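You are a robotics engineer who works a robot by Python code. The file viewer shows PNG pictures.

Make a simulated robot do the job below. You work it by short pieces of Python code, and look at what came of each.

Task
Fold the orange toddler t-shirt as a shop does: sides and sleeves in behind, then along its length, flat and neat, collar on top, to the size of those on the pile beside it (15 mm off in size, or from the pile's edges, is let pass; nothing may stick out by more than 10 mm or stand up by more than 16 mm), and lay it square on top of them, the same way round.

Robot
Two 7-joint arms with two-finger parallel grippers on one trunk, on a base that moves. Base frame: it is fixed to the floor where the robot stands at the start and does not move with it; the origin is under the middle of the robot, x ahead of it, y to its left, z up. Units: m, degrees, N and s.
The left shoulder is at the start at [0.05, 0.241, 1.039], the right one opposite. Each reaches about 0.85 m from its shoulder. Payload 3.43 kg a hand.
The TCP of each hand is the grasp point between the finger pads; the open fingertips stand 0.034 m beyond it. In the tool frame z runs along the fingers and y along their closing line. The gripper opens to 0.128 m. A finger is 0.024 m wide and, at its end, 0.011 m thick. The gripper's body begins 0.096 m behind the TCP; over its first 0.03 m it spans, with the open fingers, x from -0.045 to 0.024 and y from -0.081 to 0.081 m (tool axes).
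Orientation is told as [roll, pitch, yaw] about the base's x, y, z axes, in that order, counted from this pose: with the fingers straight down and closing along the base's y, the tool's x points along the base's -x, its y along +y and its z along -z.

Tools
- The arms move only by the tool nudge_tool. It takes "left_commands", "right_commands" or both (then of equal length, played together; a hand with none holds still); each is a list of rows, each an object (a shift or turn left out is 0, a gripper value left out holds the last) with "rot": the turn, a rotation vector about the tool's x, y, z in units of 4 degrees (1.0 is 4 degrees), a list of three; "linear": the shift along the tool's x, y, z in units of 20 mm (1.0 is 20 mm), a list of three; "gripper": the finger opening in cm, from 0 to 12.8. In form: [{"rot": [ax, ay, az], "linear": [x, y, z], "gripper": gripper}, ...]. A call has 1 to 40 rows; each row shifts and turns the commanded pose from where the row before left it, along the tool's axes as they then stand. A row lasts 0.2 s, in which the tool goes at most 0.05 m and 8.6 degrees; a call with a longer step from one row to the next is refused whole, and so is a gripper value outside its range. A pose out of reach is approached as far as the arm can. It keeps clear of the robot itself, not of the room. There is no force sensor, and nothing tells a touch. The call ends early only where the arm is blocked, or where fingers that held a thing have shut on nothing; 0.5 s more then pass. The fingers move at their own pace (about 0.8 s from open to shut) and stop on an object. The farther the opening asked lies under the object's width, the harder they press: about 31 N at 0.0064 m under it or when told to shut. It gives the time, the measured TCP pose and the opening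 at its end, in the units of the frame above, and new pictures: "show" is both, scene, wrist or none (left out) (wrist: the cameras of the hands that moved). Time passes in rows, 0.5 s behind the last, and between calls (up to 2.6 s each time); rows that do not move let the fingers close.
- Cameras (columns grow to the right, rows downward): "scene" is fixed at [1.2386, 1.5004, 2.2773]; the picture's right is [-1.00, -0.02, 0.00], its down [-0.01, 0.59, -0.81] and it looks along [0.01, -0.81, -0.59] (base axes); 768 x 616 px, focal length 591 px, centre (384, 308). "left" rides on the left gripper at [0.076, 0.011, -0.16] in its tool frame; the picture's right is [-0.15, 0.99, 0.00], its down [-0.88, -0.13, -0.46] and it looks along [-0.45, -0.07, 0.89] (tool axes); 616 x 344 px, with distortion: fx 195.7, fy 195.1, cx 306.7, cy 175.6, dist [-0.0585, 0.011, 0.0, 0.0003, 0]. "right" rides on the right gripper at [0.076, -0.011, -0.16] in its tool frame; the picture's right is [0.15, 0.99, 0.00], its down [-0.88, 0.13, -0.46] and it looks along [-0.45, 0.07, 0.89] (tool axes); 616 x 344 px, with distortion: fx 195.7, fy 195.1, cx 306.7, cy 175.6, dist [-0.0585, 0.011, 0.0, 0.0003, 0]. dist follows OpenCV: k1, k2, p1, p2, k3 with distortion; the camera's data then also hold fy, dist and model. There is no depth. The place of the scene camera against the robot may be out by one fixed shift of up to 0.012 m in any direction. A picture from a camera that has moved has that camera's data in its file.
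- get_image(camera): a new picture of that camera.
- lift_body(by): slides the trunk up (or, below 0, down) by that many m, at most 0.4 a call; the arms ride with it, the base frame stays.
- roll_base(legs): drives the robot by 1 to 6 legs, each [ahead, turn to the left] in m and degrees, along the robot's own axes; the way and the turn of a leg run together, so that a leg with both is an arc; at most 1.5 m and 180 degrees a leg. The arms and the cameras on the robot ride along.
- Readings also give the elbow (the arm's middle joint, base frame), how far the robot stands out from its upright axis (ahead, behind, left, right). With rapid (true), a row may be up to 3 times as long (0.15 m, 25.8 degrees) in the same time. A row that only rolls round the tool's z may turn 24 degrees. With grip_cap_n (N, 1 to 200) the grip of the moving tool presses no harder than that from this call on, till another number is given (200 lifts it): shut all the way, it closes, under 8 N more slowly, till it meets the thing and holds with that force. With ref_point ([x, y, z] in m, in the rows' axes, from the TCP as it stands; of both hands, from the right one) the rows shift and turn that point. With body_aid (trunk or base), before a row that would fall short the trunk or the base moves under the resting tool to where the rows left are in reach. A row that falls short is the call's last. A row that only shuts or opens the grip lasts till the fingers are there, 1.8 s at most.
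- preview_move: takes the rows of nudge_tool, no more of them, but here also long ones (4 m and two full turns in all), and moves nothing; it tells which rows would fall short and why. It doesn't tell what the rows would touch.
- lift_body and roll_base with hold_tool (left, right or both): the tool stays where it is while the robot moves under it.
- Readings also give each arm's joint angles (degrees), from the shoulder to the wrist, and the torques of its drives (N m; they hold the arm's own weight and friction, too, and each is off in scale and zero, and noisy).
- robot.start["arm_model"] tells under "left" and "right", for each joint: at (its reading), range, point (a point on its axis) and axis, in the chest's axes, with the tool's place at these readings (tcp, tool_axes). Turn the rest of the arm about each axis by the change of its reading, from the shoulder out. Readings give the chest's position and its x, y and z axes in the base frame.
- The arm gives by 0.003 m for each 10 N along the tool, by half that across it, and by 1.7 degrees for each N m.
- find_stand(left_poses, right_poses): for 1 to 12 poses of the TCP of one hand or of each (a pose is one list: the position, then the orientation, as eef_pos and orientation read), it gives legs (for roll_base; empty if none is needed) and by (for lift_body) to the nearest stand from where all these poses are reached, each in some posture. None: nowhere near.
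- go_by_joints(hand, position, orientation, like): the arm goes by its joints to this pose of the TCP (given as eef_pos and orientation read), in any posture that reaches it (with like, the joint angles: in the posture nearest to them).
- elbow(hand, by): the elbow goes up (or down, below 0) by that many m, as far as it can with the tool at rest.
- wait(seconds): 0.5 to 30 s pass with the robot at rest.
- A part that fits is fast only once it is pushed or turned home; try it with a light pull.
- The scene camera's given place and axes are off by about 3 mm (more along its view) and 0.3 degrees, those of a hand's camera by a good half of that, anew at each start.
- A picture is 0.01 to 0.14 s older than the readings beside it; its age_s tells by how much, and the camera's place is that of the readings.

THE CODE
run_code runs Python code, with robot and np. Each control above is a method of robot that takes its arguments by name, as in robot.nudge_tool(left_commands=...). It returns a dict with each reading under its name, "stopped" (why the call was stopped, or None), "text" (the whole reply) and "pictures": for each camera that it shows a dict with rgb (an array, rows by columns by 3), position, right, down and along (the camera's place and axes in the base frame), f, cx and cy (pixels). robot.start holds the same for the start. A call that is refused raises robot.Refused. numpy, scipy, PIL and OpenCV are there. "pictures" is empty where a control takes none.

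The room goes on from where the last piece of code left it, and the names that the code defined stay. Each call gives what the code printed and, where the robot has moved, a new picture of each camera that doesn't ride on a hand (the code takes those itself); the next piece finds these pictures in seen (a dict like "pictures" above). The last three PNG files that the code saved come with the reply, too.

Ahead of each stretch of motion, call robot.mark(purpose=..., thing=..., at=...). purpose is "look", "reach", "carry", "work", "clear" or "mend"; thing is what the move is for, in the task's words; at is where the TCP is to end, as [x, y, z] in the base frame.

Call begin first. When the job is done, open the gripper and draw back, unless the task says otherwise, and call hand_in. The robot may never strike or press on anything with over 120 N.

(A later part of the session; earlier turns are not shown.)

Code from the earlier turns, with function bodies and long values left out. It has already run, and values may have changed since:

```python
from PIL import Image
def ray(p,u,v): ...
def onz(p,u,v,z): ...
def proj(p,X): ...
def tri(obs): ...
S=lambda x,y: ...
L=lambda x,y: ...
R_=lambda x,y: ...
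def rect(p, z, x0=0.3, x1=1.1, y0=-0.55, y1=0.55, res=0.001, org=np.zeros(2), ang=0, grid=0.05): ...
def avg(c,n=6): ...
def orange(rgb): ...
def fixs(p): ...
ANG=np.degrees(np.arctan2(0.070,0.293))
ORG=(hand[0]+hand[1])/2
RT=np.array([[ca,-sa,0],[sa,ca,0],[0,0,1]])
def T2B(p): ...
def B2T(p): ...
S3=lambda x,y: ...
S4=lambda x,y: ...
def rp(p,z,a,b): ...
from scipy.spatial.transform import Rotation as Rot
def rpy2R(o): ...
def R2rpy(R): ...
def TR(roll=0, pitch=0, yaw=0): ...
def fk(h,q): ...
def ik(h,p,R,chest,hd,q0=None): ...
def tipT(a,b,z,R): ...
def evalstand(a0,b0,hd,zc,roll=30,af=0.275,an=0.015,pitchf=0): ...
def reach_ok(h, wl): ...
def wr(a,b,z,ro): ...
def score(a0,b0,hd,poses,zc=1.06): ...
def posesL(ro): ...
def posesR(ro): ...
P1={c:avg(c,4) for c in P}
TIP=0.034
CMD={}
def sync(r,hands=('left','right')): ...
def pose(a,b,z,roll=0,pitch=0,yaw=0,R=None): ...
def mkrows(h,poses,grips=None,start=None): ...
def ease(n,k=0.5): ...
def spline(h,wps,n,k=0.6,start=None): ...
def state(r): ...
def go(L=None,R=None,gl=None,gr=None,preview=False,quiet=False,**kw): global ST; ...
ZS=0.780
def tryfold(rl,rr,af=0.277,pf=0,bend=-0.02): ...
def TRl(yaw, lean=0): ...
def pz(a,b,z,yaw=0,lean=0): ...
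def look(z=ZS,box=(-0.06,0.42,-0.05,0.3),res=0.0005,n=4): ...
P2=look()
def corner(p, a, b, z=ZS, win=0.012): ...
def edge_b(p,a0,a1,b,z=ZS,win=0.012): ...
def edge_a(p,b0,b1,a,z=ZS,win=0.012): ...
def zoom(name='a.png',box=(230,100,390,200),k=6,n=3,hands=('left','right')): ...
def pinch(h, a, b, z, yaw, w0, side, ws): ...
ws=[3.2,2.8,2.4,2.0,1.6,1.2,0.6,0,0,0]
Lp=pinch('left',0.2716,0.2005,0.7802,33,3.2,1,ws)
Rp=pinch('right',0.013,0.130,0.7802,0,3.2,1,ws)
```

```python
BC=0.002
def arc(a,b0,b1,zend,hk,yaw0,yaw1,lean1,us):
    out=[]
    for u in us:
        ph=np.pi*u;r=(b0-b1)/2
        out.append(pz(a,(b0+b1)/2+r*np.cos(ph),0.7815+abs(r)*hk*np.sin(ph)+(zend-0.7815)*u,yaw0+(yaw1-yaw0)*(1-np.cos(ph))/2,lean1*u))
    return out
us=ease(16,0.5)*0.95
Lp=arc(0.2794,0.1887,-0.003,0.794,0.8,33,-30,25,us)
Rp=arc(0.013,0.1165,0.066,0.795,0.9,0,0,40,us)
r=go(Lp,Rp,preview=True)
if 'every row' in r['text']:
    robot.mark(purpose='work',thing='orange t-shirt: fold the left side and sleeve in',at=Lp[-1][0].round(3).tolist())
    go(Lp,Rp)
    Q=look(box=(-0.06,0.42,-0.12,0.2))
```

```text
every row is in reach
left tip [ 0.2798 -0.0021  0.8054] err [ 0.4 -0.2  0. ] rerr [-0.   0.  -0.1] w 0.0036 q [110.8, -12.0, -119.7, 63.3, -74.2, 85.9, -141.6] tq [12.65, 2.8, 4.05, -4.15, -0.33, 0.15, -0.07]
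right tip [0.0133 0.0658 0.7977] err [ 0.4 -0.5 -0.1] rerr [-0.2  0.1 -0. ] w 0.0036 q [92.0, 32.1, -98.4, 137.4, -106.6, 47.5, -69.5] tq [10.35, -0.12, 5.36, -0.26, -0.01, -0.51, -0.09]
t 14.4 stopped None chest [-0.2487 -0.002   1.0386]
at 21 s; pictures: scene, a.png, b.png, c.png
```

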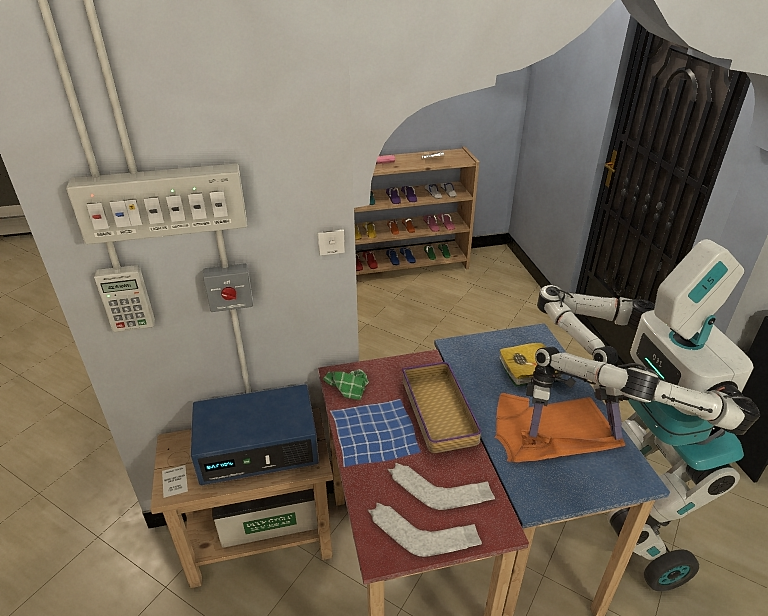

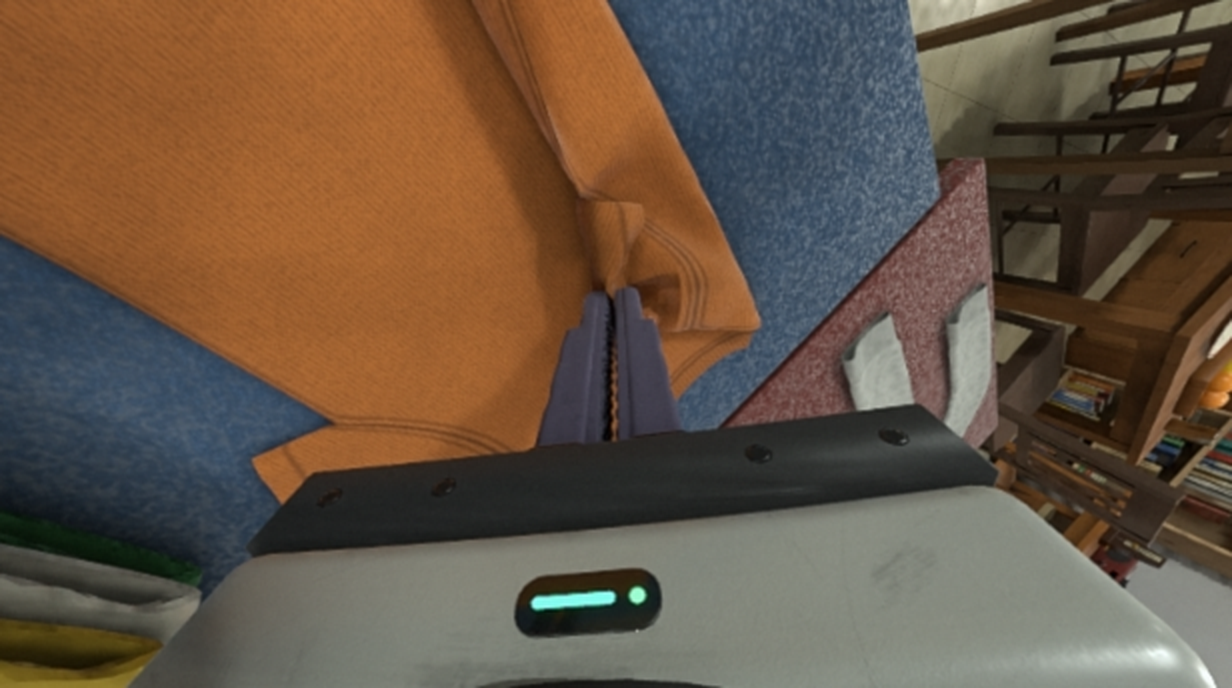

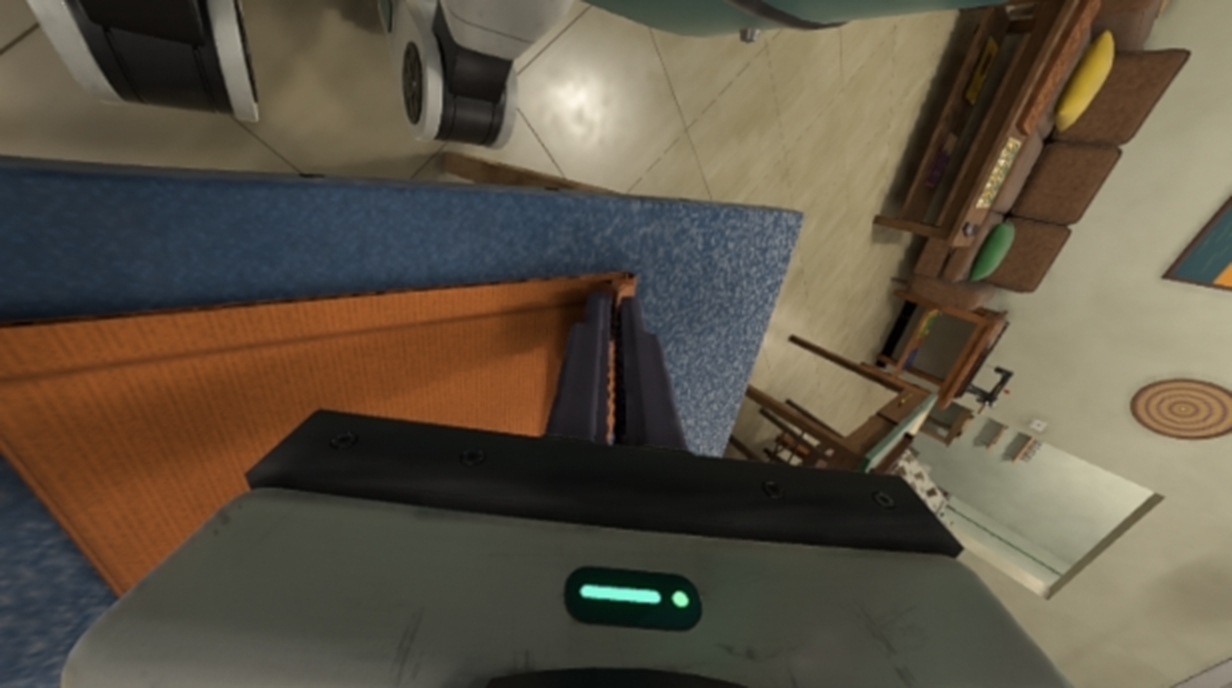

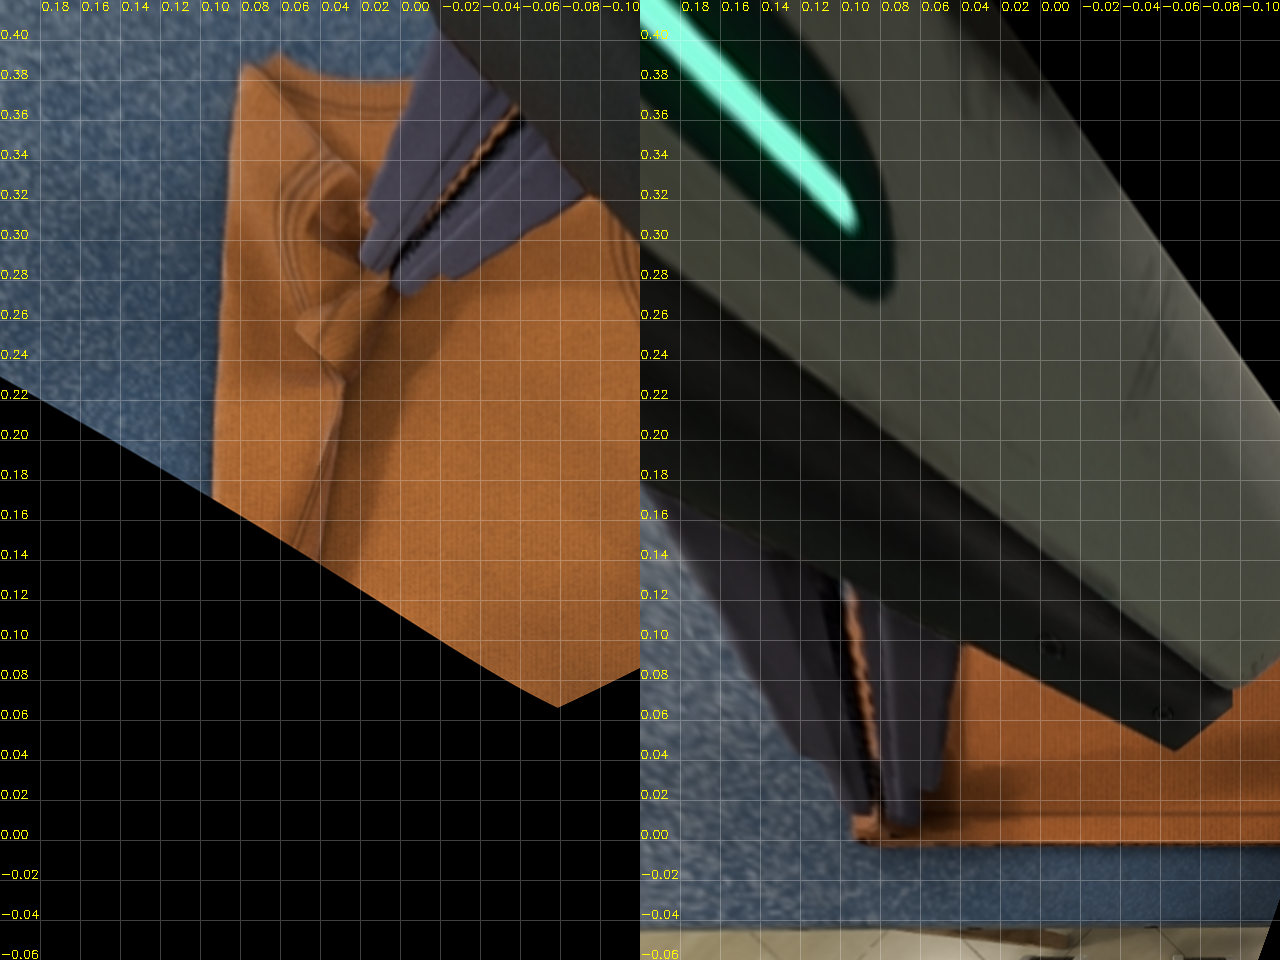

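```python
def scene(name='a.png',z=0.783,box=(-0.08,0.44,-0.28,0.26),n=6):
    s=fixs(avg('scene',n))
    A=rect(s,z,*box,0.0006,ORG,ANG,0.02)
    Bm=np.array(Image.fromarray(s['rgb']).crop((480,340,650,490)).resize((int(A.shape[0]*170/150),A.shape[0]),Image.LANCZOS))
    Image.fromarray(np.hstack([A,Bm])).save(name);return s
s=scene()
Q=zoom('b.png',(220,20,420,200),5,hands=('left',))
```

```text
at 23 s; pictures: a.png, b.png
```

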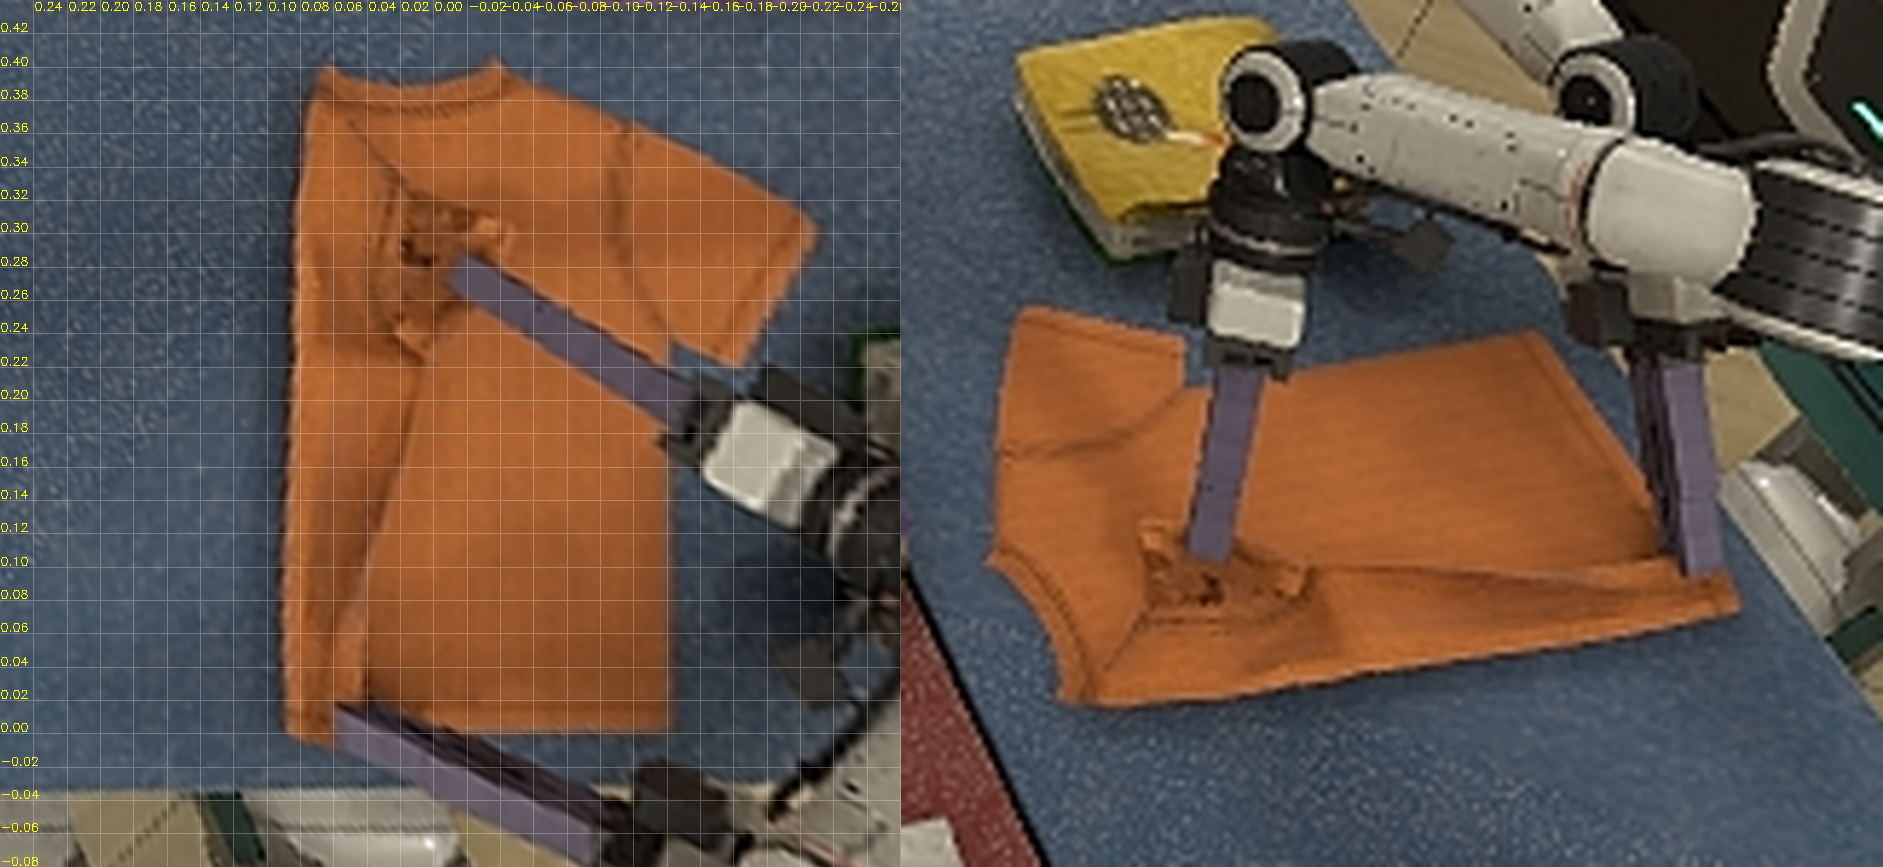

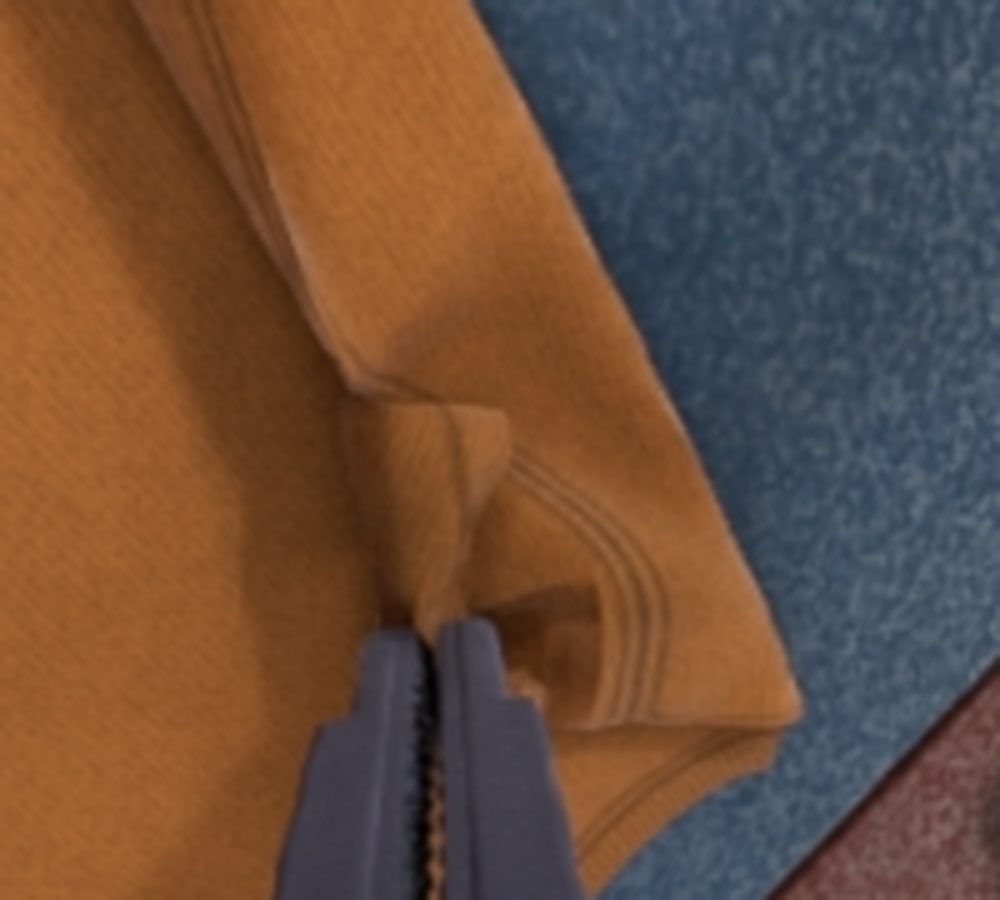

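```python
Lp=spline('left',[pz(0.284,0.03,0.838,-18,18),pz(0.290,0.078,0.858,-3,10)],8)
Rp=spline('right',[pz(0.013,0.080,0.802,0,35)],8)
robot.mark(purpose='mend',thing='orange t-shirt: left fold line',at=Lp[-1][0].round(3).tolist())
go(Lp,Rp)
Q=look(box=(-0.06,0.42,-0.12,0.2))
s=scene('b.png')
```

```text
left tip [0.2898 0.0779 0.8584] err [-0.2 -0.2  0.4] rerr [ 0.2  0.1 -0. ] w 0.0034 q [115.1, 5.9, -116.8, 65.4, -63.8, 88.4, -131.3] tq [13.48, 1.72, 4.47, -4.46, -0.12, 0.08, 0.0]
right tip [0.0138 0.0796 0.802 ] err [ 0.7 -0.5 -0.1] rerr [ 0.2 -0.1 -0. ] w 0.0036 q [93.9, 26.7, -97.0, 134.8, -104.5, 50.7, -66.9] tq [10.88, 0.94, 5.62, 0.16, 0.09, -0.57, -0.17]
t 25.5 stopped None chest [-0.2487 -0.0022  1.0385]
at 26 s; pictures: scene, a.png, c.png, b.png
```

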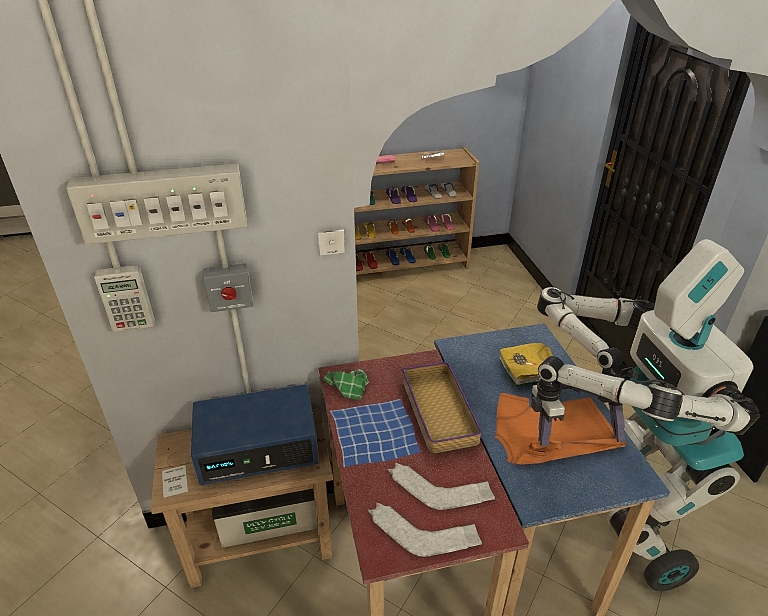

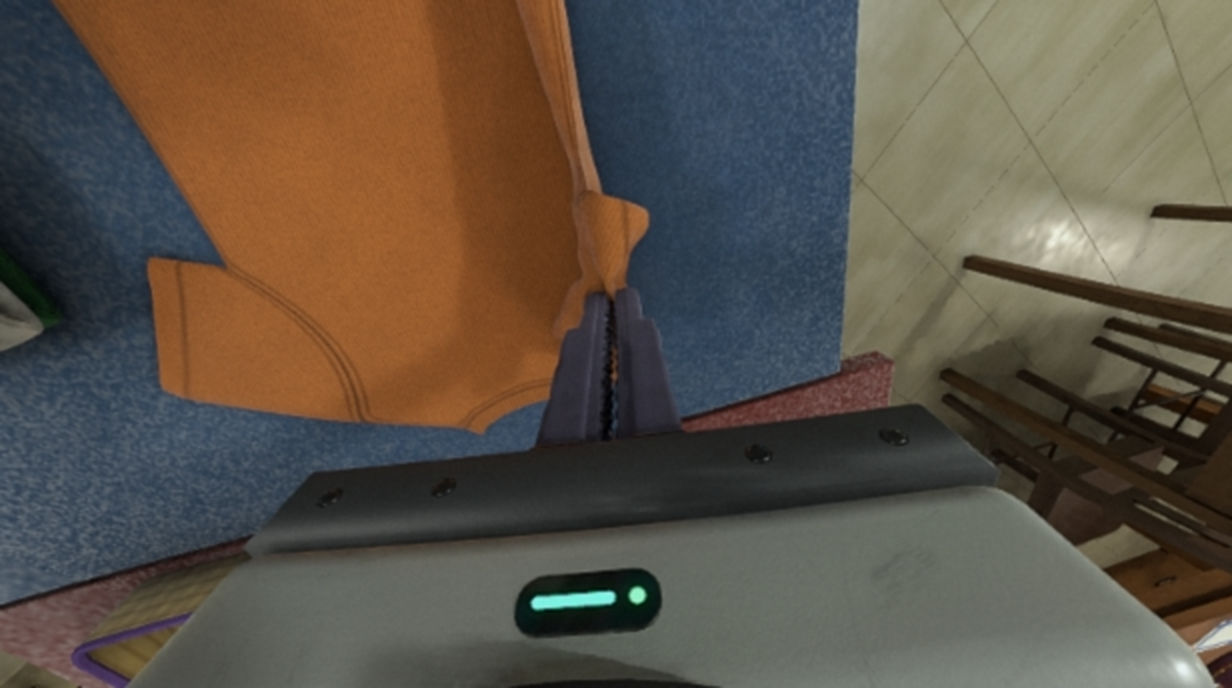

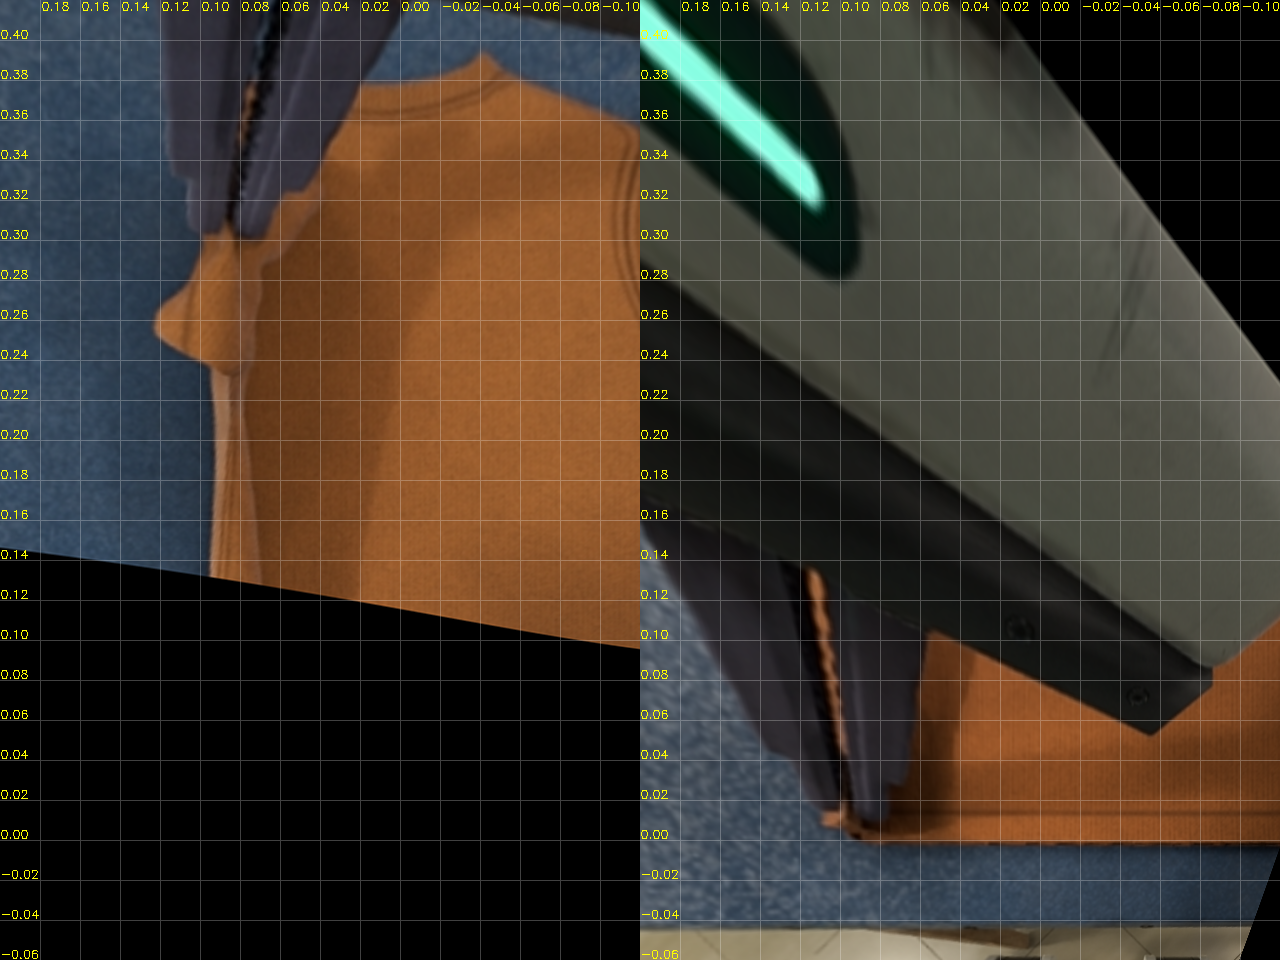

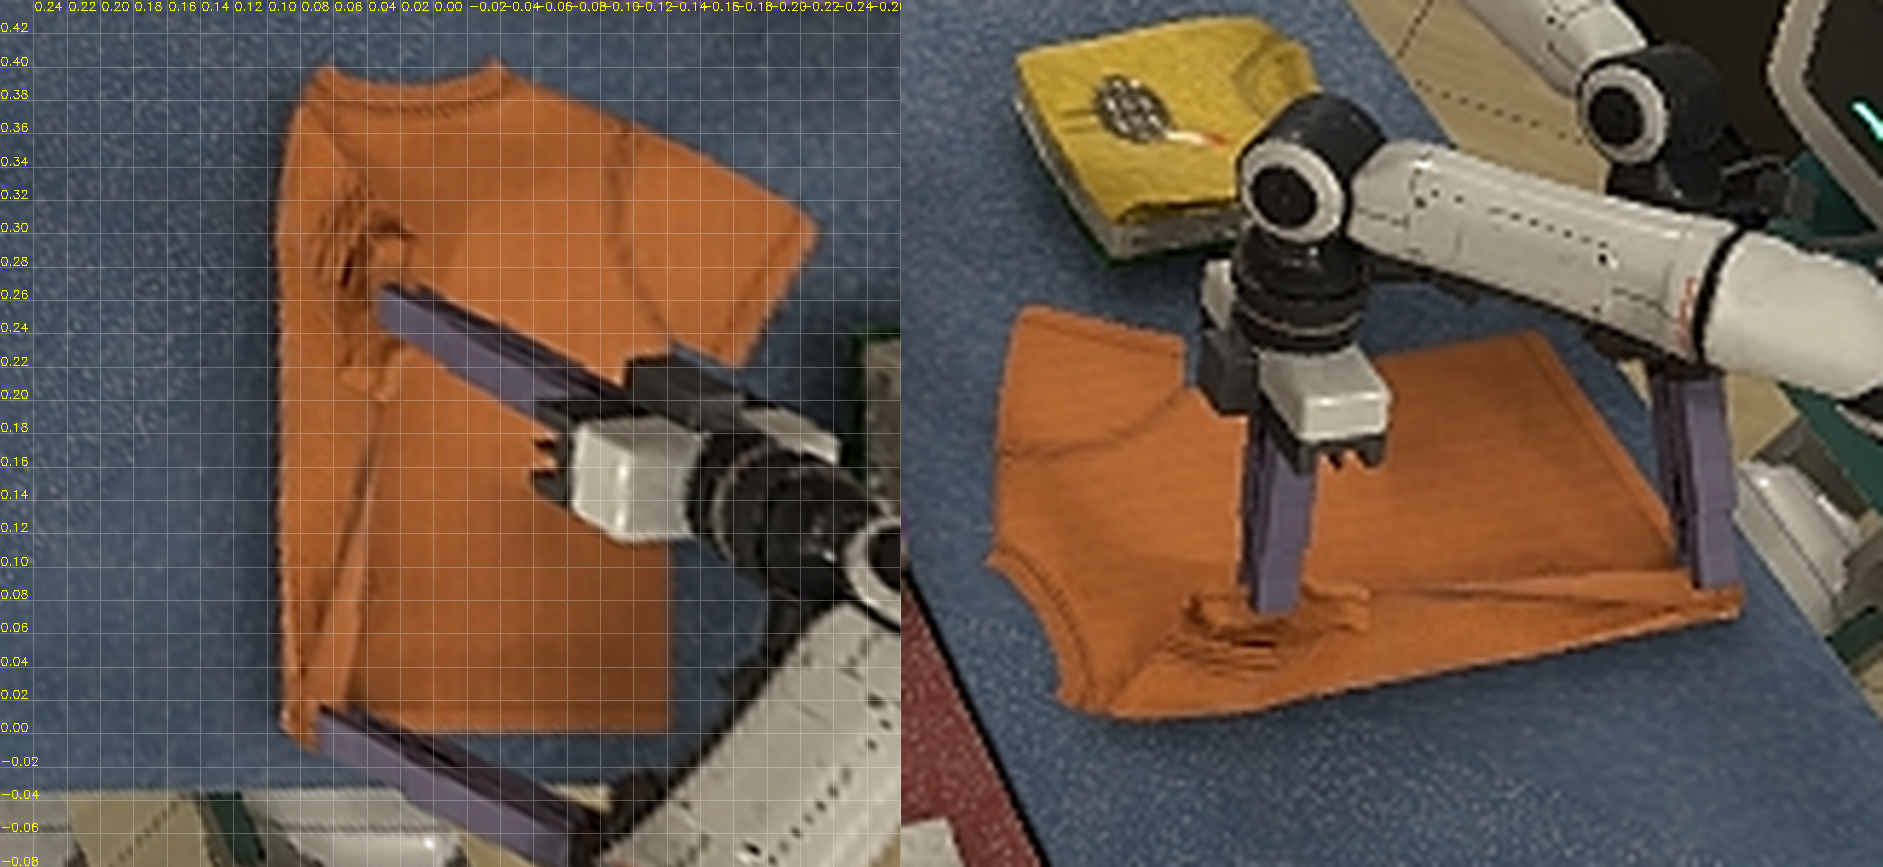

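```python
def Rridge(d,lean):
    # tool whose -x axis runs along the ridge d (table frame), fingers as near to down as can be, then leant about the ridge
    d=np.array(d,float);d/=np.linalg.norm(d)
    z=np.array([0,0,-1.])+d*d[2];z/=np.linalg.norm(z)
    z=Rot.from_rotvec(d*np.radians(lean)).apply(z)
    x=-d;y=np.cross(z,x)
    return RT@np.stack([x,y,z],1)
def dphi(ph,yaw=33): return [np.cos(np.radians(yaw)),np.sin(np.radians(yaw))*np.cos(np.radians(ph)),abs(np.sin(np.radians(yaw)))*np.sin(np.radians(ph))]
Lp=spline('left',[pose(0.278,0.094,0.881,R=Rridge(dphi(90),5))],7)
r=go(Lp,None,preview=True)
if 'every row' in r['text']:
    robot.mark(purpose='mend',thing='orange t-shirt: kink in the left sleeve',at=Lp[-1][0].round(3).tolist())
    go(Lp,None)
    Q=look(box=(-0.06,0.42,-0.12,0.2))
    s=scene('b.png')
```

```text
every row is in reach
left tip [0.2786 0.0945 0.8812] err [0.7 0.5 0.3] rerr [-0.   0.2 -0. ] w 0.0034 q [131.9, 19.7, -123.8, 111.4, -93.1, 63.5, -89.7] tq [10.1, 0.46, 4.67, -4.88, -0.45, 0.06, 0.0]
right tip [0.0135 0.0796 0.8019] err [ 0.5 -0.5 -0.2] rerr [ 0.2  0.  -0. ] w 0.0036 q [93.8, 26.7, -97.1, 134.8, -104.6, 50.6, -66.9] tq [11.89, 0.23, 5.67, -0.14, 0.06, -0.4, -0.08]
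t 27.3 stopped None chest [-0.2487 -0.002   1.0392]
at 27 s; pictures: scene, a.png, c.png, b.png
```

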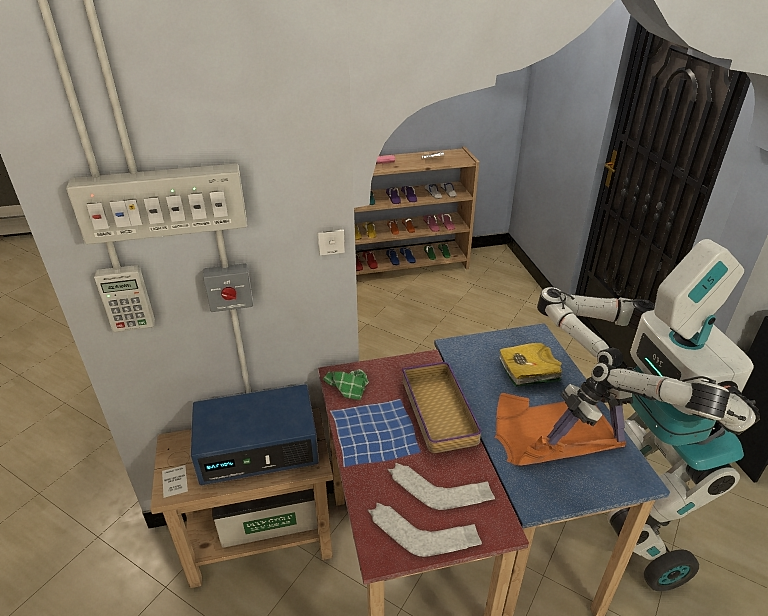

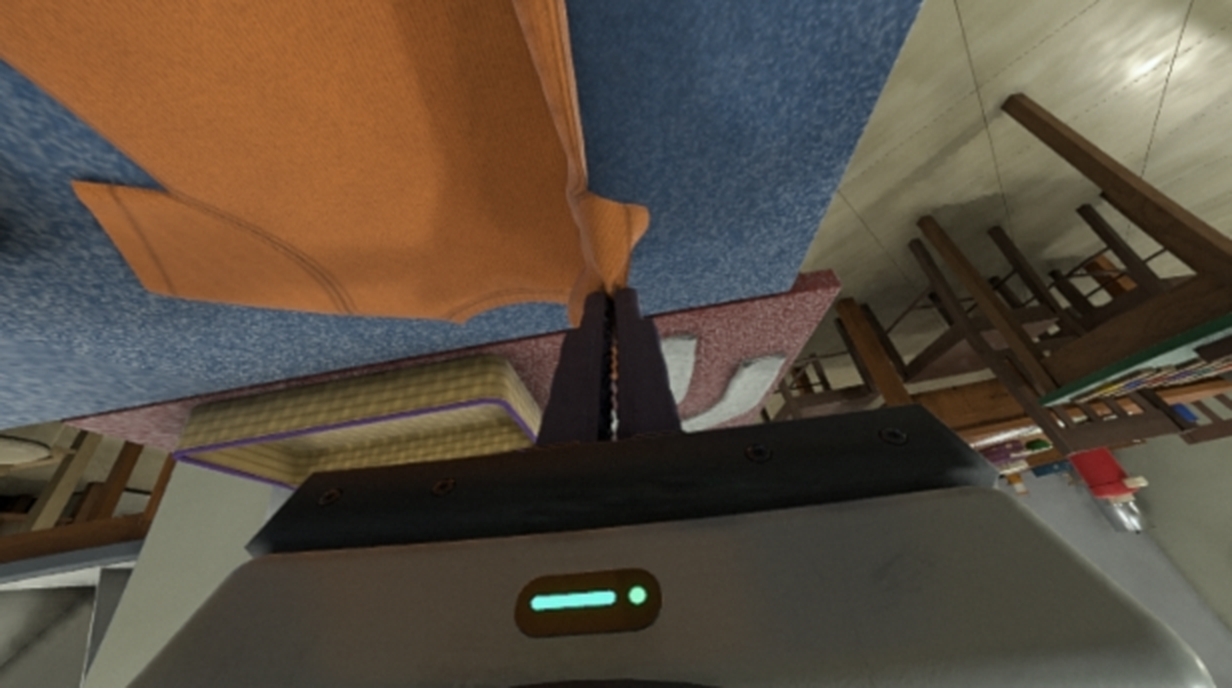

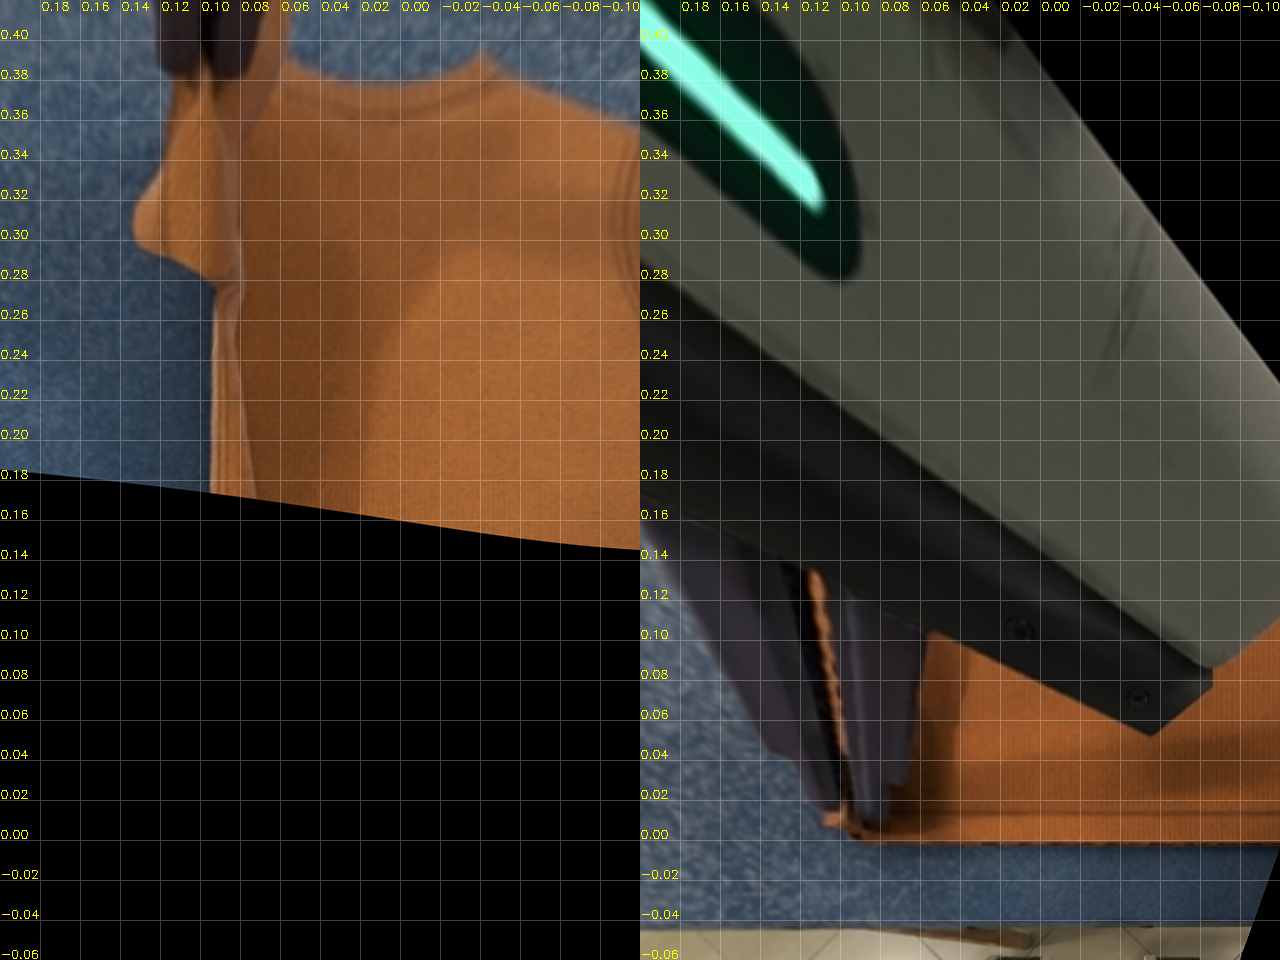

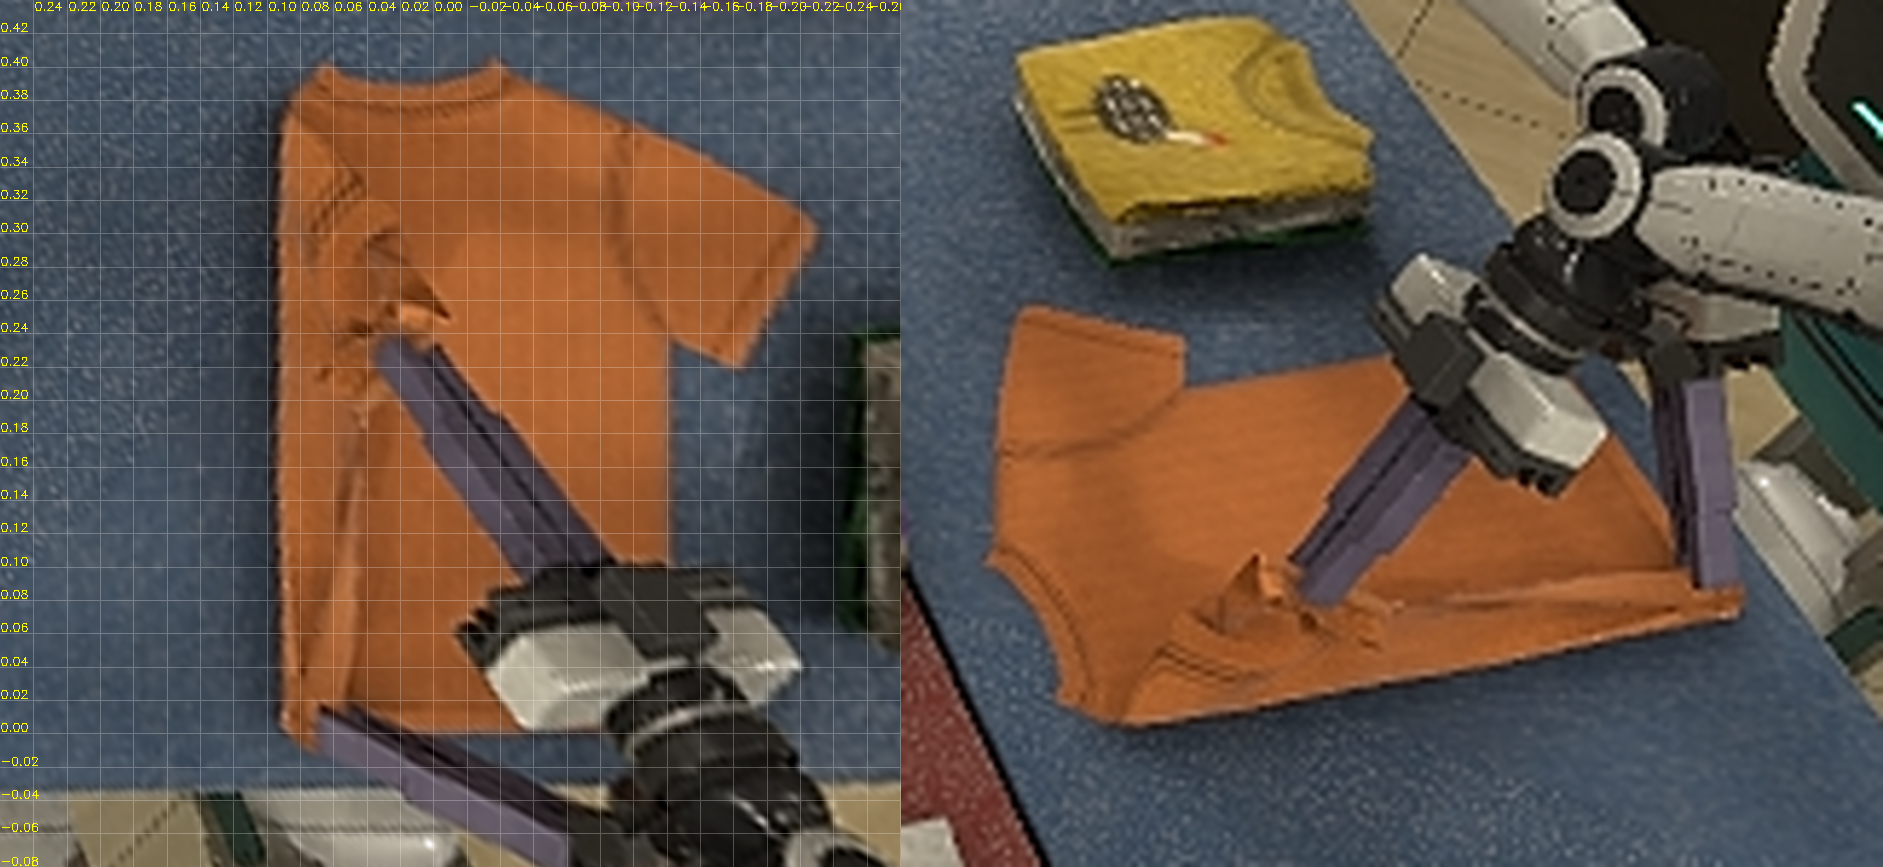

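```python
us=ease(10,0.6)
Lp=[]
for u in us:
    ph=90+90*u;c,s_=np.cos(np.radians(ph)),np.sin(np.radians(ph))
    Lp.append(pose(0.278+0.003*u,0.094+0.080*c,0.795+0.086*s_**1.0,R=Rridge(dphi(ph),5+23*u)))
Rp=spline('right',[pz(0.013,0.079,0.795,0,45)],10)
r=go(Lp,Rp,preview=True)
if 'every row' in r['text']:
    robot.mark(purpose='work',thing='orange t-shirt: lay the left side and sleeve down',at=Lp[-1][0].round(3).tolist())
    go(Lp,Rp)
    Q=look(box=(-0.06,0.42,-0.12,0.2))
    s=scene('b.png')
```

```text
every row is in reach
left tip [0.2811 0.0137 0.7954] err [ 0.1 -0.3  0.4] rerr [0.  0.1 0.1] w 0.0034 q [111.7, -11.8, -122.7, 68.2, -76.7, 83.9, -140.8] tq [12.52, 2.87, 3.44, -4.03, -0.43, 0.17, -0.01]
right tip [0.0134 0.0789 0.7955] err [ 0.3 -0.1  0.5] rerr [ 0.1 -0.1 -0. ] w 0.0036 q [85.9, 35.2, -99.3, 138.1, -115.5, 41.4, -69.4] tq [10.37, 1.09, 5.49, 1.36, 0.02, -0.62, -0.09]
t 29.8 stopped None chest [-0.2487 -0.0021  1.0392]
at 42 s; pictures: scene, a.png, c.png, b.png
```

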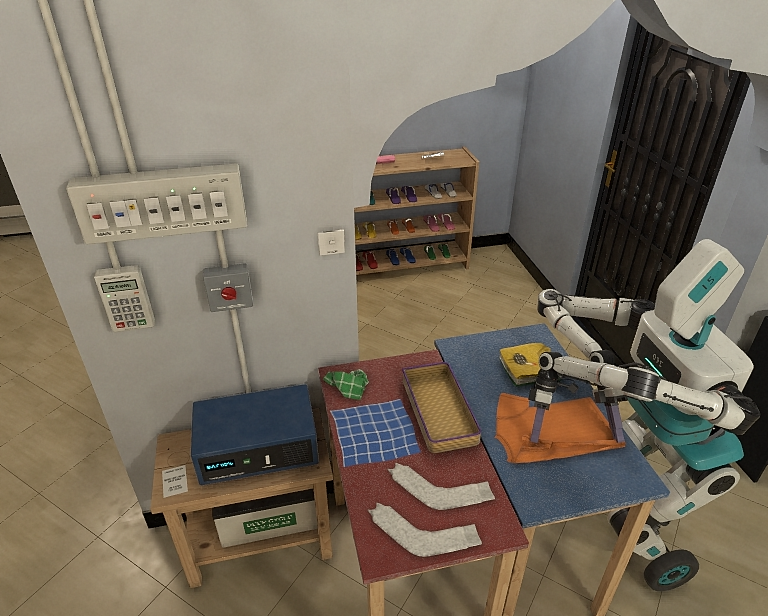

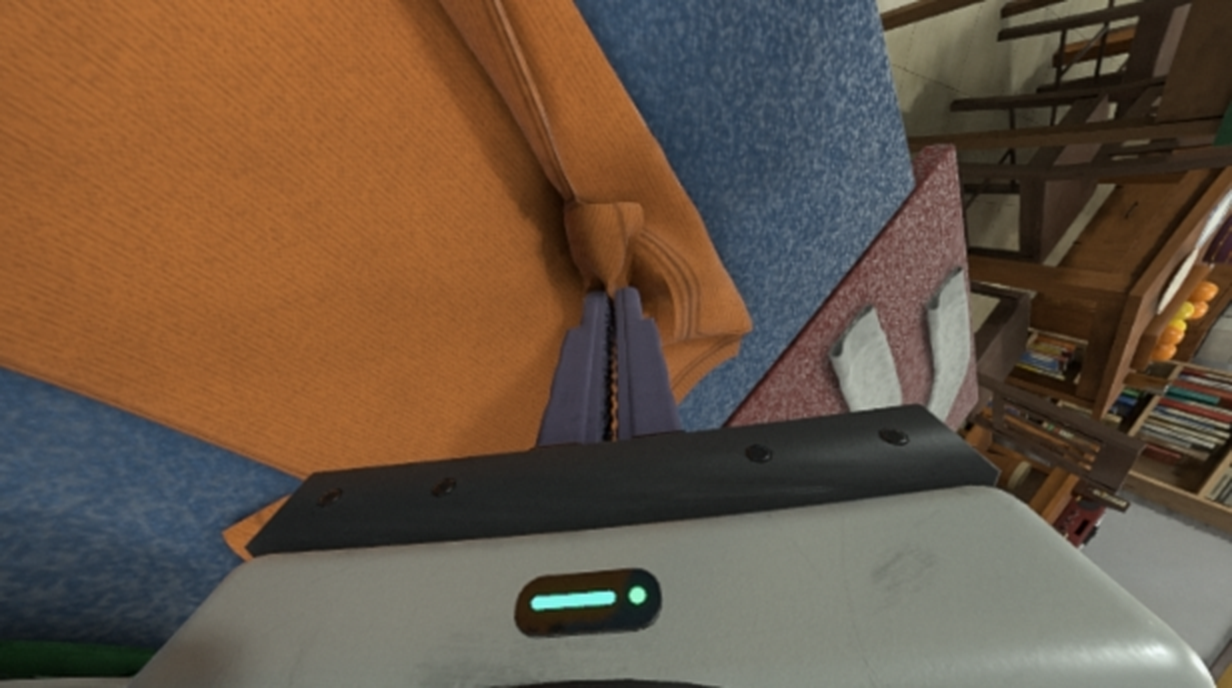

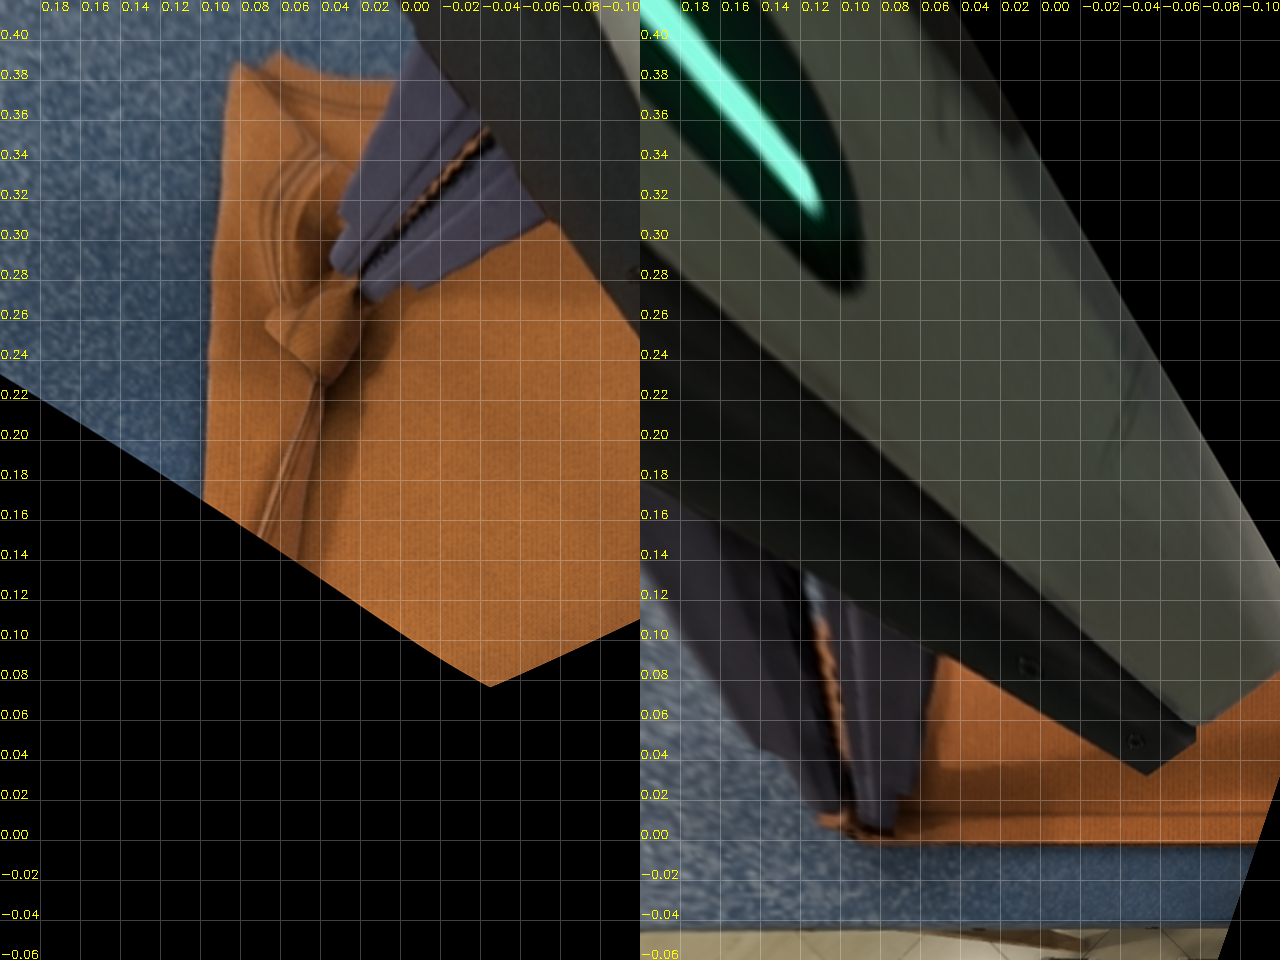

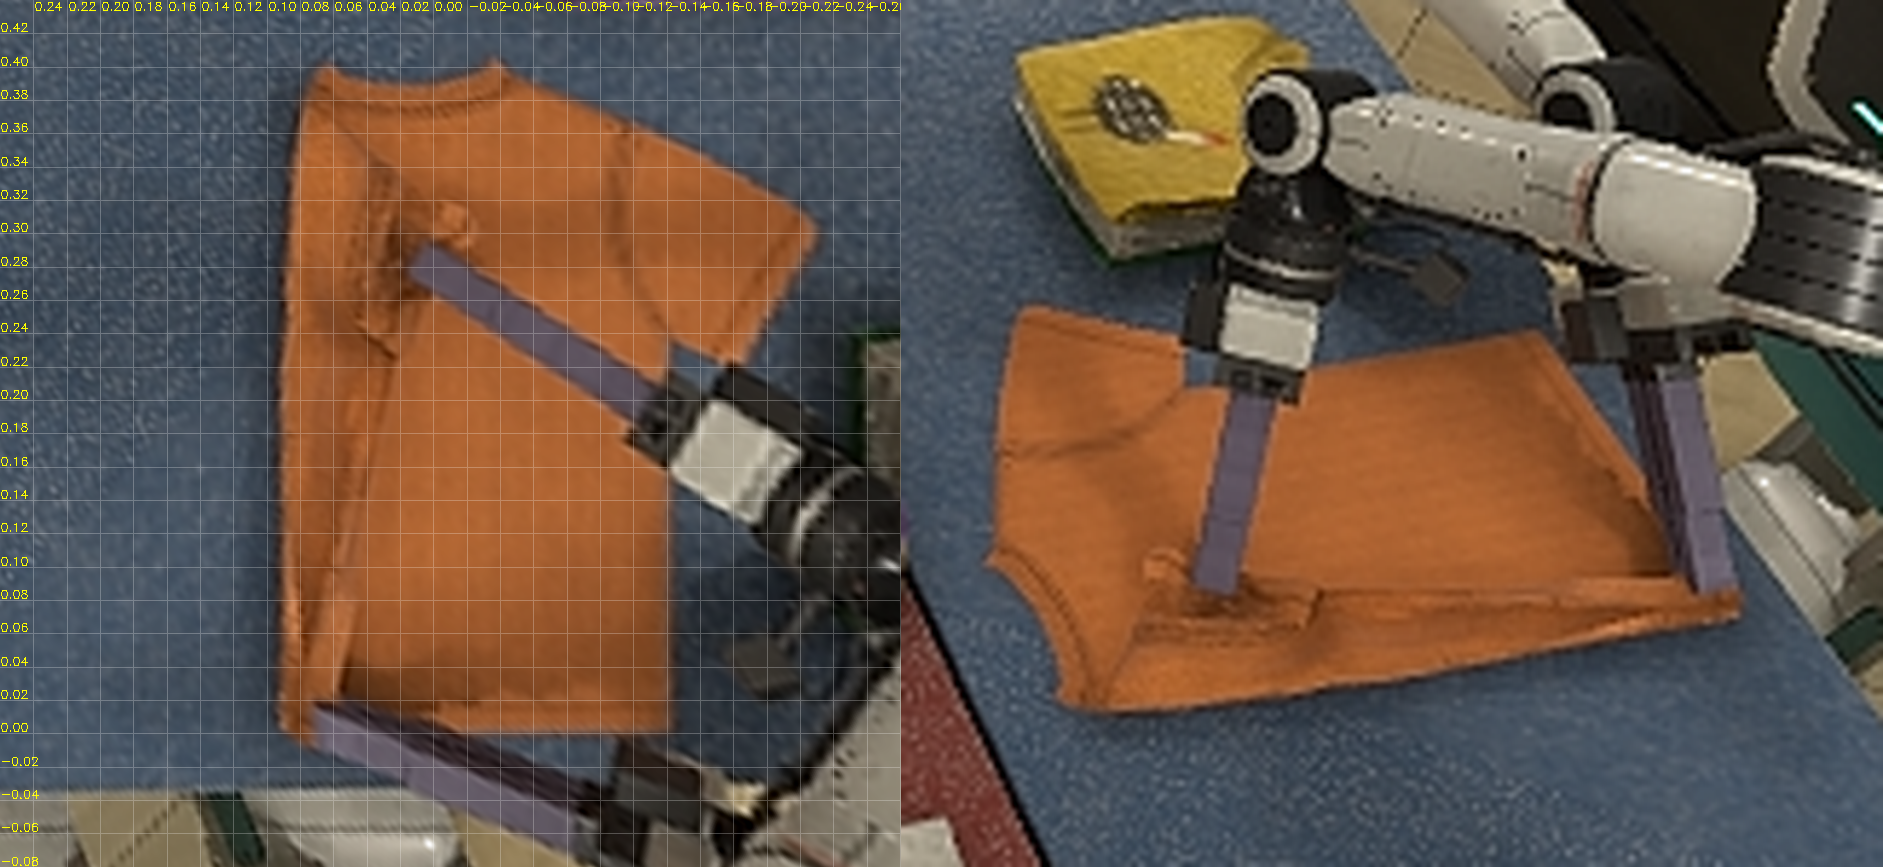

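```python
def shifted(h,d,R=None):
    p,R1=CMD[h];tip=p+R1[:,2]*TIP+RT@np.array(d,float);R=R1 if R is None else R
    return (tip-R[:,2]*TIP,R)
Lp=spline('left',[shifted('left',[-0.002,-0.003,0.007]),shifted('left',[-0.005,-0.008,0.010])],5)
Rp=spline('right',[shifted('right',[0,-0.002,0.008]),shifted('right',[0,-0.008,0.012])],5)
g=[1.2,2.0,2.8,3.2,3.2]
robot.mark(purpose='clear',thing='orange t-shirt',at=Lp[-1][0].round(3).tolist())
go(Lp,Rp,g,g)
Q=zoom('a.png',(220,70,400,190),5)
s=scene('b.png')
```

```text
left tip [0.2764 0.006  0.8055] err [0.5 0.1 0.6] rerr [-0.2  0.1  0.2] w 0.0325 q [111.3, -11.8, -119.8, 67.9, -78.2, 86.4, -140.2] tq [12.55, 2.14, 3.95, -4.46, -0.37, 0.33, -0.03]
right tip [0.0137 0.0711 0.8071] err [0.6 0.1 0.1] rerr [ 0.  -0.1 -0. ] w 0.0325 q [87.7, 37.1, -98.4, 139.3, -112.1, 41.5, -70.9] tq [11.03, 0.39, 5.58, 0.77, 0.08, -0.57, -0.09]
t 43.8 stopped None chest [-0.2487 -0.0021  1.0401]
at 44 s; pictures: scene, a.png, b.png
```

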